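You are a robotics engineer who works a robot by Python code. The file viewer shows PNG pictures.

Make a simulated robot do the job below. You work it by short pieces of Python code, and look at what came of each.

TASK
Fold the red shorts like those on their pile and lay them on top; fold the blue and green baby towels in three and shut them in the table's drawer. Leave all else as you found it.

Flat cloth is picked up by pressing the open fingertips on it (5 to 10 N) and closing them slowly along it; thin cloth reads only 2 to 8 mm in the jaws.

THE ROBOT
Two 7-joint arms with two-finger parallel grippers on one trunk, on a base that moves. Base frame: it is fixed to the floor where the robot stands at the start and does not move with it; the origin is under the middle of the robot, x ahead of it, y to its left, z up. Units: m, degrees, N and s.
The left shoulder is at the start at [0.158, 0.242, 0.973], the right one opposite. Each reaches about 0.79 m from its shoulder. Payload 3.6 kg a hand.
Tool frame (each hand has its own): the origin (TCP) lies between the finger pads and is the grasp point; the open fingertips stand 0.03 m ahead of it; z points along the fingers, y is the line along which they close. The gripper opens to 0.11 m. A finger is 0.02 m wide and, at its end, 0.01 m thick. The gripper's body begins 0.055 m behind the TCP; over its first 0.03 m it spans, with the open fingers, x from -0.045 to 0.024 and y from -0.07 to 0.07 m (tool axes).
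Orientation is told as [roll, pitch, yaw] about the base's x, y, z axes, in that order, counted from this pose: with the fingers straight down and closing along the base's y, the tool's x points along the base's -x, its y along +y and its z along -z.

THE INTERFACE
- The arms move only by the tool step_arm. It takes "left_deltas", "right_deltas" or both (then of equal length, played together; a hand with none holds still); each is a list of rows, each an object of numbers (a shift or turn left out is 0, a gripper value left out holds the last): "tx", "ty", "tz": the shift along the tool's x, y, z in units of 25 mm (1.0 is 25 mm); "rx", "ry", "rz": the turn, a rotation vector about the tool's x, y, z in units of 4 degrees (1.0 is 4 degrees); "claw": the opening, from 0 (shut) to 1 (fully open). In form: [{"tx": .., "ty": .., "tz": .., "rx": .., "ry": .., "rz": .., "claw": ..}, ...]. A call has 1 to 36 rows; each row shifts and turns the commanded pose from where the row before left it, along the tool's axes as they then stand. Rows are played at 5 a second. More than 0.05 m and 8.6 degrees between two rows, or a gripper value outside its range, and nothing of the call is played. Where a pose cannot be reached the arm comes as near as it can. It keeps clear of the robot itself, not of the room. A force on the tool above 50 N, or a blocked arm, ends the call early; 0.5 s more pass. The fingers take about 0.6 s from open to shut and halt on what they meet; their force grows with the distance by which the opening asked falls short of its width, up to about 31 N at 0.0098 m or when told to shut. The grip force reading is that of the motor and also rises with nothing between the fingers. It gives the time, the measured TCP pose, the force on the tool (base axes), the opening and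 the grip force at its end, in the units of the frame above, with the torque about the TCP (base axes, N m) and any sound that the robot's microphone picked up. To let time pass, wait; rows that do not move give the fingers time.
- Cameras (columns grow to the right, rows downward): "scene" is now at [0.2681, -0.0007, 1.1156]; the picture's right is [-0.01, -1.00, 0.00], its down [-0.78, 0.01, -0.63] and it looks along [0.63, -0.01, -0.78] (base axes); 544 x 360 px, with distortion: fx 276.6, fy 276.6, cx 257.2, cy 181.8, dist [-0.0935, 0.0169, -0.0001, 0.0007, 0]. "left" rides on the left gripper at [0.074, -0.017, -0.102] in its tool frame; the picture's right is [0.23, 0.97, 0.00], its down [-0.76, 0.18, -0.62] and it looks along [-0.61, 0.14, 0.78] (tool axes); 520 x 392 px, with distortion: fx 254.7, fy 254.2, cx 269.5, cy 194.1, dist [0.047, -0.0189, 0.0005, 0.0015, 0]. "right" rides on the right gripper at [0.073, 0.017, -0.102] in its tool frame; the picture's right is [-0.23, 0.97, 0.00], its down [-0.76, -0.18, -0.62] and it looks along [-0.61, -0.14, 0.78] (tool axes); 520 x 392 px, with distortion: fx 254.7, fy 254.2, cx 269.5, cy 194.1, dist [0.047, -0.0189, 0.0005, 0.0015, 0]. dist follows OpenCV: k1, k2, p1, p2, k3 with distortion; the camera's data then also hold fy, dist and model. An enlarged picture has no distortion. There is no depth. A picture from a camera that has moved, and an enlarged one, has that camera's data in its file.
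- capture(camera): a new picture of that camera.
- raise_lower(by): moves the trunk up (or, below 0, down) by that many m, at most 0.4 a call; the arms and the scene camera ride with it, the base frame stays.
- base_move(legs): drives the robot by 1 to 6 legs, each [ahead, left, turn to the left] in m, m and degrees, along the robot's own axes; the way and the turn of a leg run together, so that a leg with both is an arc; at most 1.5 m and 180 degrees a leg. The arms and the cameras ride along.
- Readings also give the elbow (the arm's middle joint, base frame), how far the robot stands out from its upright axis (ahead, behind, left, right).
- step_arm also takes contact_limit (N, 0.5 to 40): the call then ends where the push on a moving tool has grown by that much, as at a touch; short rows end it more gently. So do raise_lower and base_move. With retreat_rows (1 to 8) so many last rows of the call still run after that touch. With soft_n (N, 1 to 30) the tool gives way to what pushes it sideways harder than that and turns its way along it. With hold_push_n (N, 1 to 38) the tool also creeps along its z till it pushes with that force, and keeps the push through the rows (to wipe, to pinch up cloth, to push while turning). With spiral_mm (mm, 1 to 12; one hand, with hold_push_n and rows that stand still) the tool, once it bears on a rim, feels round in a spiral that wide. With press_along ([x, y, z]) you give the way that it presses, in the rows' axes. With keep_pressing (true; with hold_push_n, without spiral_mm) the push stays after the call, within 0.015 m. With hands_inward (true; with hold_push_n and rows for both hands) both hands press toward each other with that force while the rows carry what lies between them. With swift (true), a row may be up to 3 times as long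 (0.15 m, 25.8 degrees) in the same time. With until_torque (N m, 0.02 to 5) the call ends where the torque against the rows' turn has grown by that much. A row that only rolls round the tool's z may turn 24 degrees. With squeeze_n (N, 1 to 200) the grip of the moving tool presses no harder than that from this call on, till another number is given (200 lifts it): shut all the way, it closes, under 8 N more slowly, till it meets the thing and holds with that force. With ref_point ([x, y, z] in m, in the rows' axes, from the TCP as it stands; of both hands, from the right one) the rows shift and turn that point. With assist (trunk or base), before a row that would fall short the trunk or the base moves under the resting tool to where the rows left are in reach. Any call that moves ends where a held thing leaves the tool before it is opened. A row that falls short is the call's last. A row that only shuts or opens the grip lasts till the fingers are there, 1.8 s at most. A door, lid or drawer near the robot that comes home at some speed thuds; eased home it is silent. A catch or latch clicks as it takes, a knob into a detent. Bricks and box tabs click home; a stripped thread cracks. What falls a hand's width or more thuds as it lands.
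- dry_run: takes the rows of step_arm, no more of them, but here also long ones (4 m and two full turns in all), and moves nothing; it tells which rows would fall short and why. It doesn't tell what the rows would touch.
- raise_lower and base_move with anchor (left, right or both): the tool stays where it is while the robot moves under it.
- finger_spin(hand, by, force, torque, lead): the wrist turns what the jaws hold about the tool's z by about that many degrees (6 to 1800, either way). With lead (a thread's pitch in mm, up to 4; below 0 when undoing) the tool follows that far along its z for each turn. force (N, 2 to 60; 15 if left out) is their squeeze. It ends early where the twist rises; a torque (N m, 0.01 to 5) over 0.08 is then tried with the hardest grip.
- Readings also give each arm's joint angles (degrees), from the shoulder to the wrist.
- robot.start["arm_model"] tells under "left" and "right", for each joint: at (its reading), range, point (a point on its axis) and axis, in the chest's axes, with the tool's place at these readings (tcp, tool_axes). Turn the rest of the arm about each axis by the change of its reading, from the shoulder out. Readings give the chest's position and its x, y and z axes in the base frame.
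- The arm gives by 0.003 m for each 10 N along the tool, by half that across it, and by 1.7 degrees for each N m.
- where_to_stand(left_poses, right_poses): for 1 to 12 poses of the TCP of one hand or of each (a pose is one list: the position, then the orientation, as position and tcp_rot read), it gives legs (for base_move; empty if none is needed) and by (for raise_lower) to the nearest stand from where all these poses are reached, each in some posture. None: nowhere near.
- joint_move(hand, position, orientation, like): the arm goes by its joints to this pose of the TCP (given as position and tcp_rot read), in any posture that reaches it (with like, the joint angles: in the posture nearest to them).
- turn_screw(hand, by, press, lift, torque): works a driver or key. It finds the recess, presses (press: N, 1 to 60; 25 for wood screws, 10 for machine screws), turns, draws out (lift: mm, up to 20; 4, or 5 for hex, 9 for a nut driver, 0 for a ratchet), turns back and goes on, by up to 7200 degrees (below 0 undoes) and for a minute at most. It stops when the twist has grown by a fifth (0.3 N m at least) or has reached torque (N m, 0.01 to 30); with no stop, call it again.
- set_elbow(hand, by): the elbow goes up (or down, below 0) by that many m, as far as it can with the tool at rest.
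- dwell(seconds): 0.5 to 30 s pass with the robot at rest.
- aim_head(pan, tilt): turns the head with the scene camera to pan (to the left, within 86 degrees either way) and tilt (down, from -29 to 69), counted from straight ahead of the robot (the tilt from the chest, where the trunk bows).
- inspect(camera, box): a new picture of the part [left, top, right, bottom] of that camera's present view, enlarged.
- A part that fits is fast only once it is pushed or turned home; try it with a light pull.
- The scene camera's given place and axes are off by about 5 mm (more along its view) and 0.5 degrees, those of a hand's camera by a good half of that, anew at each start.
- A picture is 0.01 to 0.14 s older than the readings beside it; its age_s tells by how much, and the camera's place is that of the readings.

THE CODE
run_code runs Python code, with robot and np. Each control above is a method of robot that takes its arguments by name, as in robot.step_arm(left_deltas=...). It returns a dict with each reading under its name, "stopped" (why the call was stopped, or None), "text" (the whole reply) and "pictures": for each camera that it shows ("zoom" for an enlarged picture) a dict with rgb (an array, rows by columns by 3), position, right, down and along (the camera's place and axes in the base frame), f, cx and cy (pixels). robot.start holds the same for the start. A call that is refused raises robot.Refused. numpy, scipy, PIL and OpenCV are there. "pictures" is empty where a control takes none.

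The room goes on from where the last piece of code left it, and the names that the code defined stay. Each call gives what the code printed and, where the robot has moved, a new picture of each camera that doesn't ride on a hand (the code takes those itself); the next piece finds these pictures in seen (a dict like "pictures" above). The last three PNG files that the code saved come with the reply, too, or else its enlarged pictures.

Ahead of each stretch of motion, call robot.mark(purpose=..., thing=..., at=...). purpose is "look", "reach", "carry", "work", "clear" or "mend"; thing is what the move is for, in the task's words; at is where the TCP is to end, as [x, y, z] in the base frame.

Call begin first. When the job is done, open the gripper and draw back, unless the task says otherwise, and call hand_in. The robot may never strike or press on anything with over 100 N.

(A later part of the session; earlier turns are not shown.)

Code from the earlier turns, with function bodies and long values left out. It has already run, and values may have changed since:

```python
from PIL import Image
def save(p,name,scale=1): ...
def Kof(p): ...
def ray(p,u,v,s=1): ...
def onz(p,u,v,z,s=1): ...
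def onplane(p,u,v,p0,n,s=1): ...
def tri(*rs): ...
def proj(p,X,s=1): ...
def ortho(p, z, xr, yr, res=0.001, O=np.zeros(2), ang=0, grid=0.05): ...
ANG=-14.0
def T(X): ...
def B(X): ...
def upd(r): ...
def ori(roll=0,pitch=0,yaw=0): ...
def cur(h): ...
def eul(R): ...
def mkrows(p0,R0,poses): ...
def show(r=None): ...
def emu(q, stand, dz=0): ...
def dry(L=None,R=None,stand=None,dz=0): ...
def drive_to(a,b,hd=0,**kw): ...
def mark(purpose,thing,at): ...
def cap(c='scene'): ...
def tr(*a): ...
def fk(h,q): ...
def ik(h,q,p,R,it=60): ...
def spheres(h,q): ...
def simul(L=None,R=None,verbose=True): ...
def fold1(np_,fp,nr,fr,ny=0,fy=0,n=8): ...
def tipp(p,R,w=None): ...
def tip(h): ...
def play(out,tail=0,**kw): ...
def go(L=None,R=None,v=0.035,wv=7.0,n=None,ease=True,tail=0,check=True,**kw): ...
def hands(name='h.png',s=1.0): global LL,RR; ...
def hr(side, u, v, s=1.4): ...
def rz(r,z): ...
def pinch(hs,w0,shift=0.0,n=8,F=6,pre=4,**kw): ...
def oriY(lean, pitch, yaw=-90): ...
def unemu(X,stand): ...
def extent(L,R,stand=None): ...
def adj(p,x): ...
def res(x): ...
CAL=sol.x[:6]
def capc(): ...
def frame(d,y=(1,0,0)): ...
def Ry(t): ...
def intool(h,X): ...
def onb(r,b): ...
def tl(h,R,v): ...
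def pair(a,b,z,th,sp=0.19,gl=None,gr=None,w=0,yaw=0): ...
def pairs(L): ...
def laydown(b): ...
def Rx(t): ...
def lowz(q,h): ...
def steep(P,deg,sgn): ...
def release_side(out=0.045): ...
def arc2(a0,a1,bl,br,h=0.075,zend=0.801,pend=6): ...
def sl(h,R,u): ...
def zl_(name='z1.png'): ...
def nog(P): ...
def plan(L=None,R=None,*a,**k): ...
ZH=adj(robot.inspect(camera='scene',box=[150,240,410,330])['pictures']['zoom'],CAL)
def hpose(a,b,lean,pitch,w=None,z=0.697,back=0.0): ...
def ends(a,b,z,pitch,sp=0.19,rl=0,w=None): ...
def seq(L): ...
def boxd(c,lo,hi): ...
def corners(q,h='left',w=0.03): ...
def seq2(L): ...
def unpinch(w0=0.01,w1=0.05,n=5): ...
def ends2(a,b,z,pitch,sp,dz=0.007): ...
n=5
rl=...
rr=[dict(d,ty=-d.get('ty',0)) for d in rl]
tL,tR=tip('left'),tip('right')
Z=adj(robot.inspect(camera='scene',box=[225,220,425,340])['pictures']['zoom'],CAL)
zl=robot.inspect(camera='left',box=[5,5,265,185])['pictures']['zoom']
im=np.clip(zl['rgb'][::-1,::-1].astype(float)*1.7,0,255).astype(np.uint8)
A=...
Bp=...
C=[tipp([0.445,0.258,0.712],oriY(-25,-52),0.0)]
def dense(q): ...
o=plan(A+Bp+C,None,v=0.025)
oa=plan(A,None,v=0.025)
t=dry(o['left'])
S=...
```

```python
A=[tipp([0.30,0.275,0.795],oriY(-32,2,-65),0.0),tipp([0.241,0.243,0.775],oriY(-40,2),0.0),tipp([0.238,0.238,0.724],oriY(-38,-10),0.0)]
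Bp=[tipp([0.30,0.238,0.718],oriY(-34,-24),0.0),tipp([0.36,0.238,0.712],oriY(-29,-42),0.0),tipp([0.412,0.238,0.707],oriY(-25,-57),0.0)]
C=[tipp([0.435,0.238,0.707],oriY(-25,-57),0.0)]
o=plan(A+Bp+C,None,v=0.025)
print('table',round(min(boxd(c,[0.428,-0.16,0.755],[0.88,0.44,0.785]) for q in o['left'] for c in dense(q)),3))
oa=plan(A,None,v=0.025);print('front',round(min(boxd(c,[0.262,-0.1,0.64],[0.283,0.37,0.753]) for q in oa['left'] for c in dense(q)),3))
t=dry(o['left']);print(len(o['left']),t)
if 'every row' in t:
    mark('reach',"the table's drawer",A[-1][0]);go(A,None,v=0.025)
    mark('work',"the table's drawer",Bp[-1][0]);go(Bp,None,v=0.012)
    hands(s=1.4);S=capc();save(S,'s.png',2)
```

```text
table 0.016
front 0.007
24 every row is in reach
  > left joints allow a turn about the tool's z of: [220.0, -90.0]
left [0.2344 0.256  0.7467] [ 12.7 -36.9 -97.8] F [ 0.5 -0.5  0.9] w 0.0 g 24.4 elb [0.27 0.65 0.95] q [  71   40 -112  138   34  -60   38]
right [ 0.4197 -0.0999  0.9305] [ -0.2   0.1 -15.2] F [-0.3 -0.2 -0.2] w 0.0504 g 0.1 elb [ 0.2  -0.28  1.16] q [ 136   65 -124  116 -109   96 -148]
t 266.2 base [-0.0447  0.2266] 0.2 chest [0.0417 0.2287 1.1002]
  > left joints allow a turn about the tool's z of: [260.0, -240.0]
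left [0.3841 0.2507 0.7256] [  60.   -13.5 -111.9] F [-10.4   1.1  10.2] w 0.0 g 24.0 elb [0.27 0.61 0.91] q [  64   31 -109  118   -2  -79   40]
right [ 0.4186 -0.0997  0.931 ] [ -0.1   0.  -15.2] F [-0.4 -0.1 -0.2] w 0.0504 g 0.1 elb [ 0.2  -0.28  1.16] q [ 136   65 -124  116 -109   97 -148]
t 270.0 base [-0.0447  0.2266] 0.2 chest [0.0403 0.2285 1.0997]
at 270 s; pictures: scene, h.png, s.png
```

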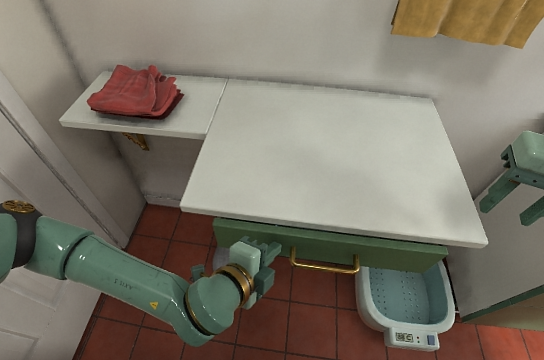

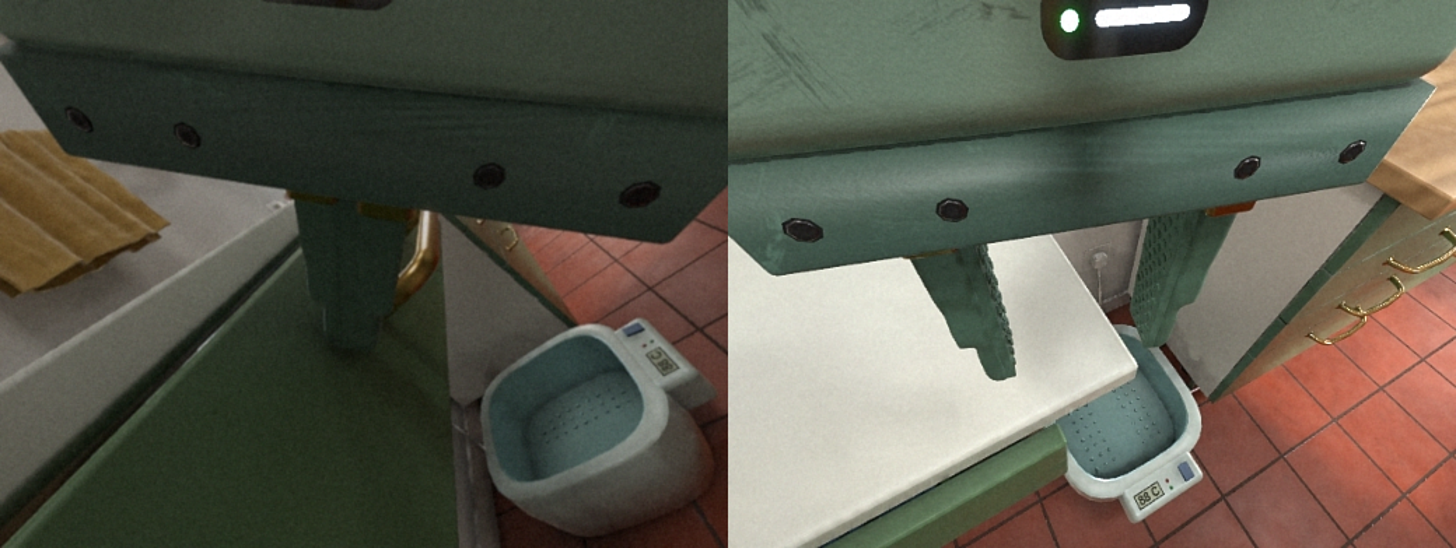

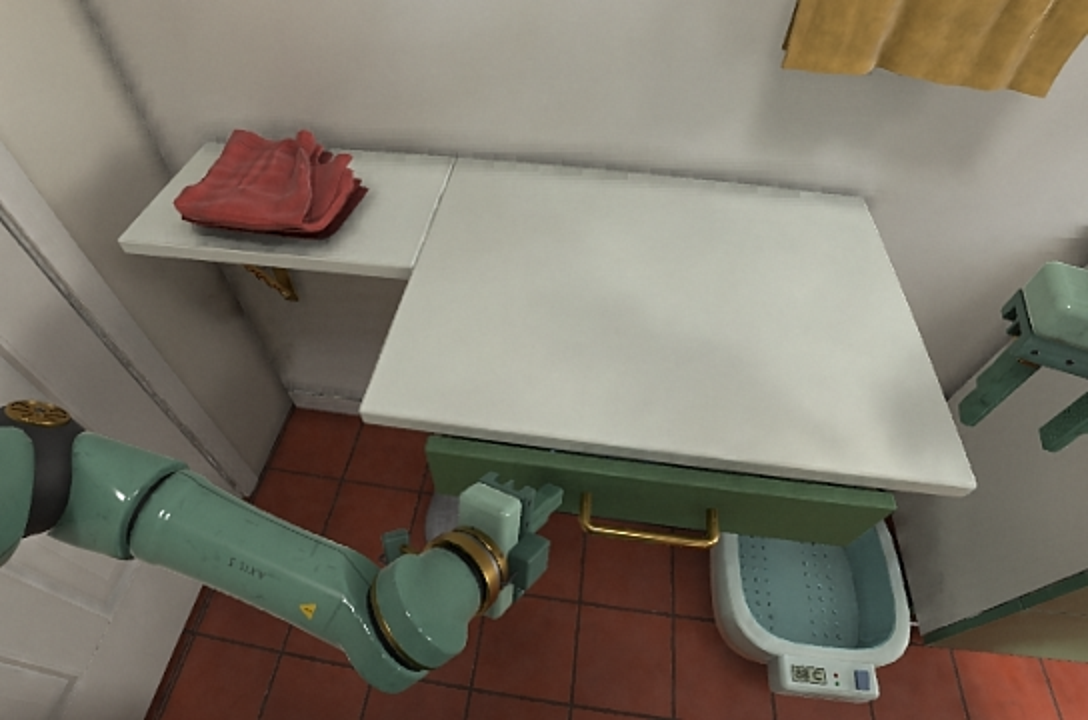

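```python
print(tip('left'))
C=[tipp([0.452,0.238,0.711],oriY(-25,-57))[:2]]
mark('work',"the table's drawer",[0.412,0.25,0.726])
r=go(C,None,v=0.003,ease=False,contact_limit=10)
print(tip('left'))
hands(s=1.4);S=capc()
print([T(onz(S,u,v,0.6975,2)) for u,v in[(600,515)]])
Z=adj(robot.inspect(camera='scene',box=[200,200,470,300])['pictures']['zoom'],CAL);save(Z,'z1.png',2)
```

```text
[0.4069 0.2377 0.711 ]
STOPPED: stopped in row 14 (left hand): the force on the tool changed by as much as was asked; the commanded pose now lies on the row's line, as far along as the tool got
  > left joints allow a turn about the tool's z of: [250.0, -240.0]
  > stopped in row 14 (left hand): the force on the tool changed by as much as was asked; the commanded pose now lies on the row's line, as far along as the tool got
left [0.4127 0.2504 0.7249] [  59.5  -13.6 -111.9] F [-4.5  2.4  1.8] w 0.0 g 23.9 elb [0.28 0.6  0.92] q [  67   30 -108  115    0  -74   40]
right [ 0.4196 -0.0999  0.9308] [ -0.1   0.1 -15.2] F [-0.2 -0.5  0. ] w 0.0504 g 0.0 elb [ 0.2  -0.28  1.16] q [ 136   65 -124  116 -109   96 -148]
t 273.2 base [-0.0445  0.2267] 0.1 chest [0.0412 0.2288 1.1002]
[0.4353 0.2374 0.7101]
[array([0.3938, 0.1862, 0.6975])]
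at 273 s; pictures: scene, h.png, z1.png
```

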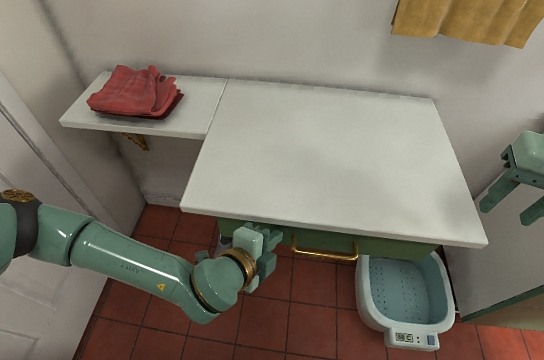

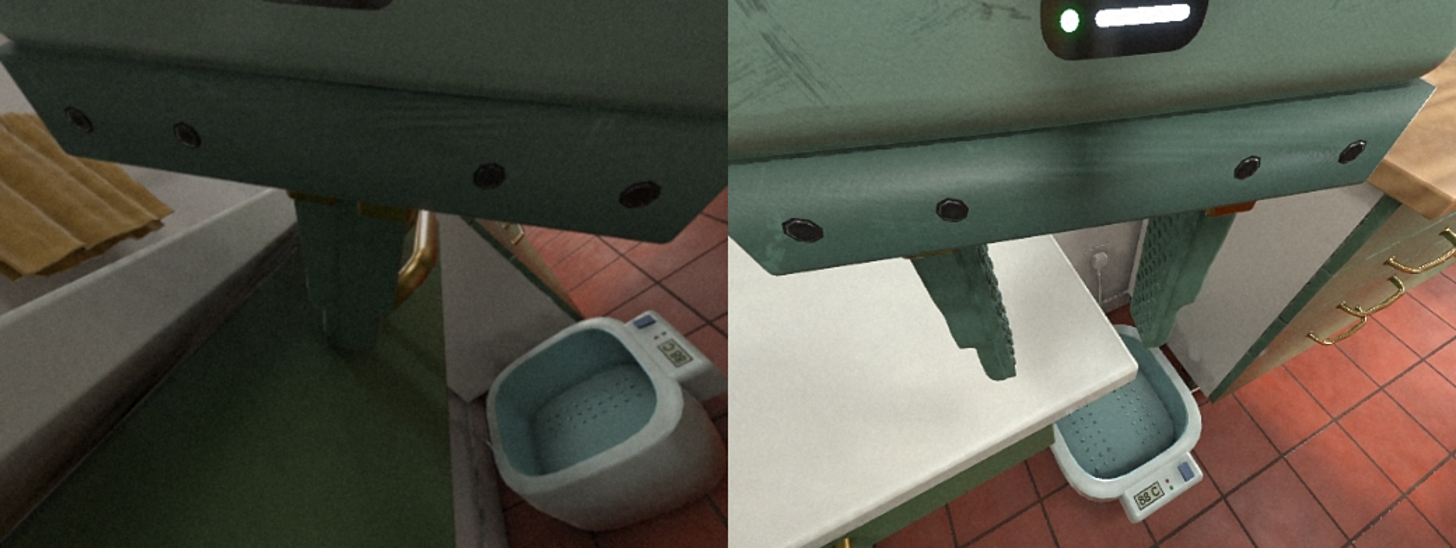

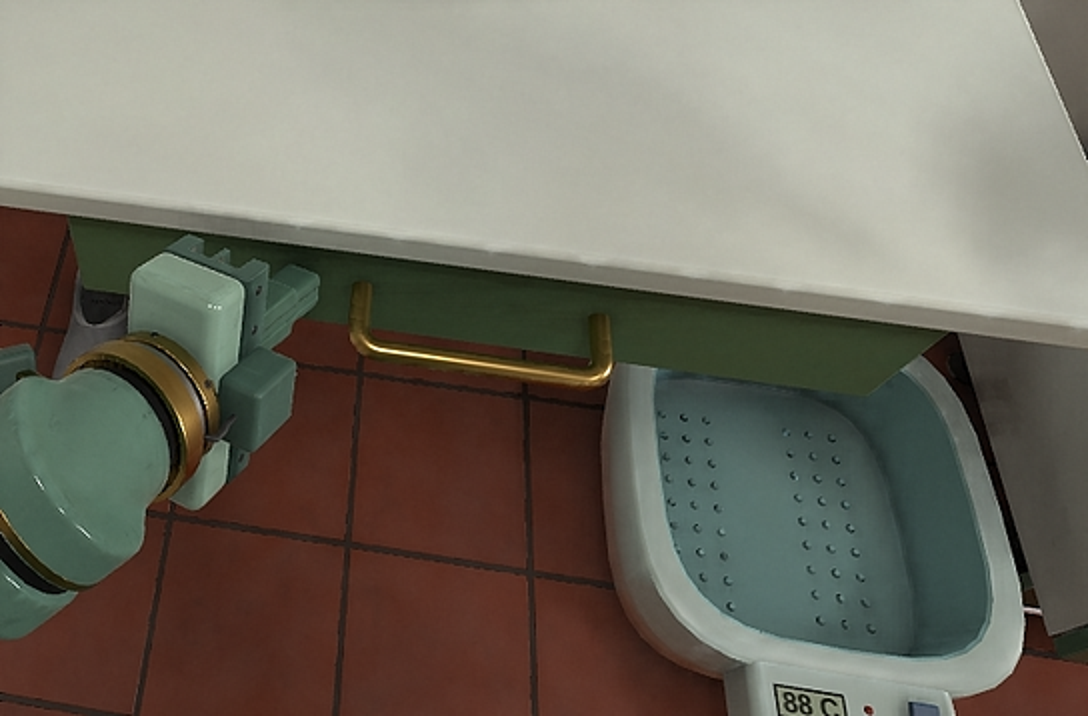

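```python
Lp=[tipp([0.385,0.25,0.725],oriY(-27,-48),0.02),tipp([0.335,0.30,0.76],oriY(-32,-18),0.11)]
pr,Rr=cur('right');Rp=[(pr+[-0.005,0,0.003],Rr,0.07),(pr+[-0.025,-0.01,0.015],Rr,0.11)]
mark('clear',"the table's drawer",Lp[-1][0])
go(Lp,Rp,v=0.025)
S=capc();save(S,'s.png',2)
Z=adj(robot.inspect(camera='scene',box=[200,200,470,300])['pictures']['zoom'],CAL)
print('bar now',[T(onz(Z,u,v,0.6975,2)) for u,v in[(400,353),(560,375)]],'bar before',[T(onz(ZH,u,v,0.6975,2)) for u,v in[(440,395),(600,422)]])
save(Z,'z1.png',2)
save(robot.inspect(camera='scene',box=[60,45,210,145])['pictures']['zoom'],'z2.png',2)
```

```text
> left joints allow a turn about the tool's z of: [240.0, -170.0]
  > right joints allow a turn about the tool's z of: [330.0, -20.0]
left [0.3285 0.3152 0.7836] [  21.   -30.2 -100.8] F [0.5 0.2 0.6] w 0.11 g 0.1 elb [0.27 0.69 1.02] q [  87   50 -111  137   48  -54   24]
right [ 0.3951 -0.1099  0.9455] [ -0.1   0.2 -15.3] F [-0.1 -0.2 -0.3] w 0.11 g 0.0 elb [ 0.18 -0.3   1.16] q [ 141   70 -125  120 -111  102 -150]
t 275.5 base [-0.0447  0.2266] 0.2 chest [0.0418 0.2286 1.0996]
bar now [array([0.4058, 0.1787, 0.6975]), array([0.4058, 0.0938, 0.6975])] bar before [array([0.4059, 0.173 , 0.6975]), array([0.4056, 0.0999, 0.6975])]
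at 275 s; pictures: scene, s.png, z1.png, z2.png
```

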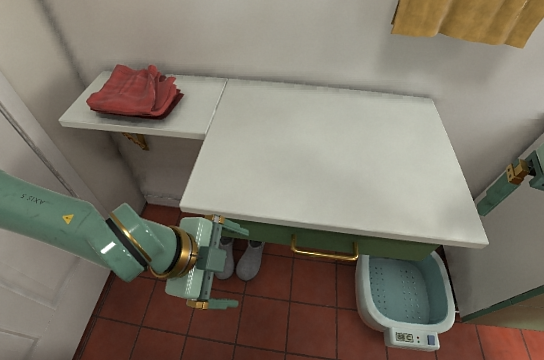

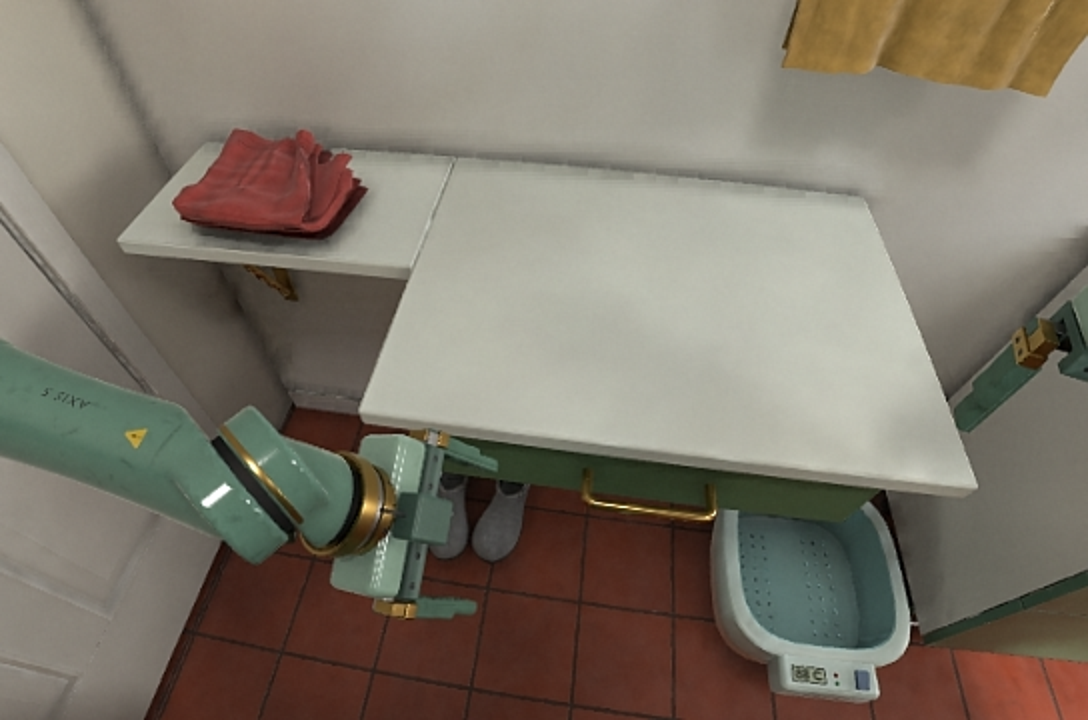

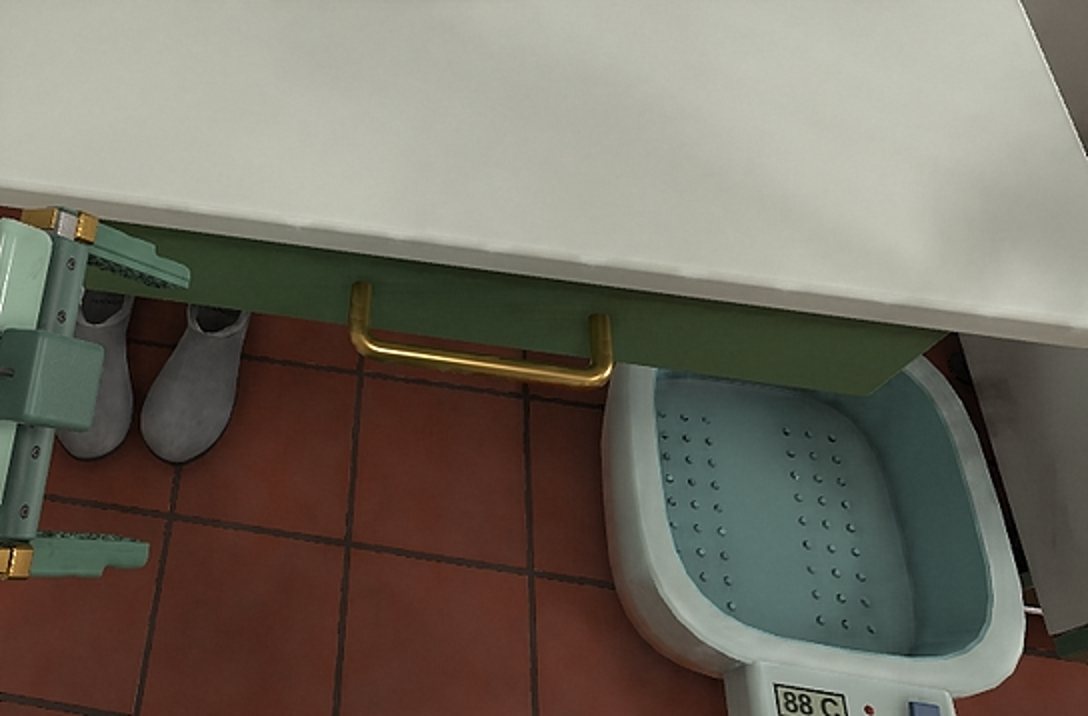

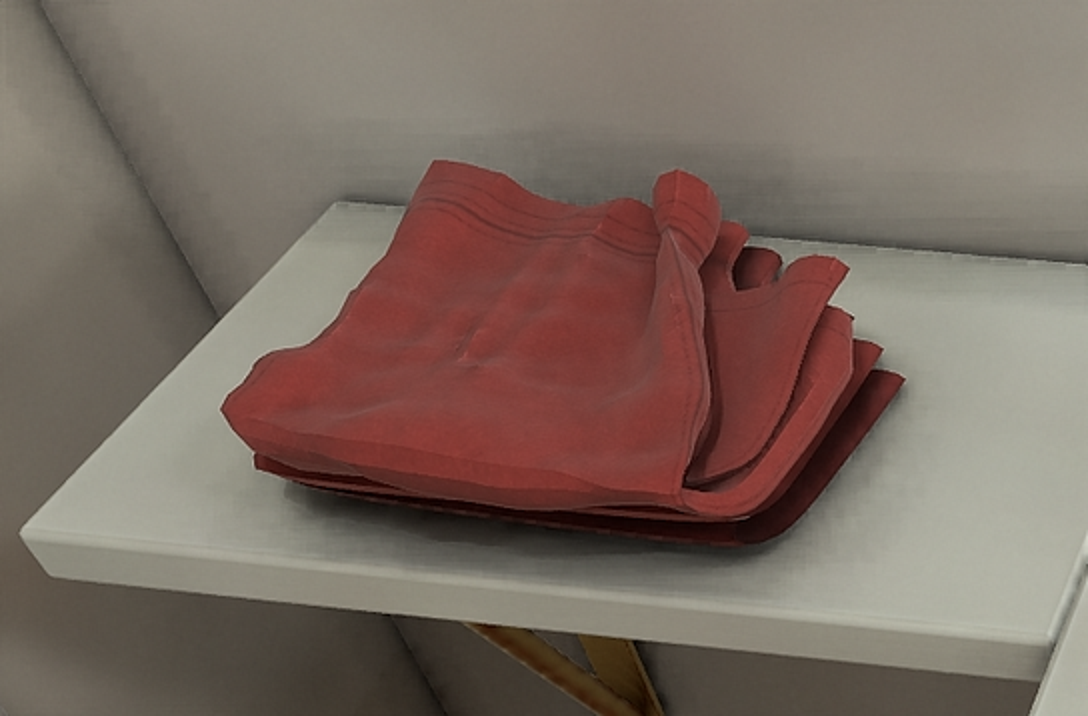

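Request:
hand_in()

```text
Handed in.
```

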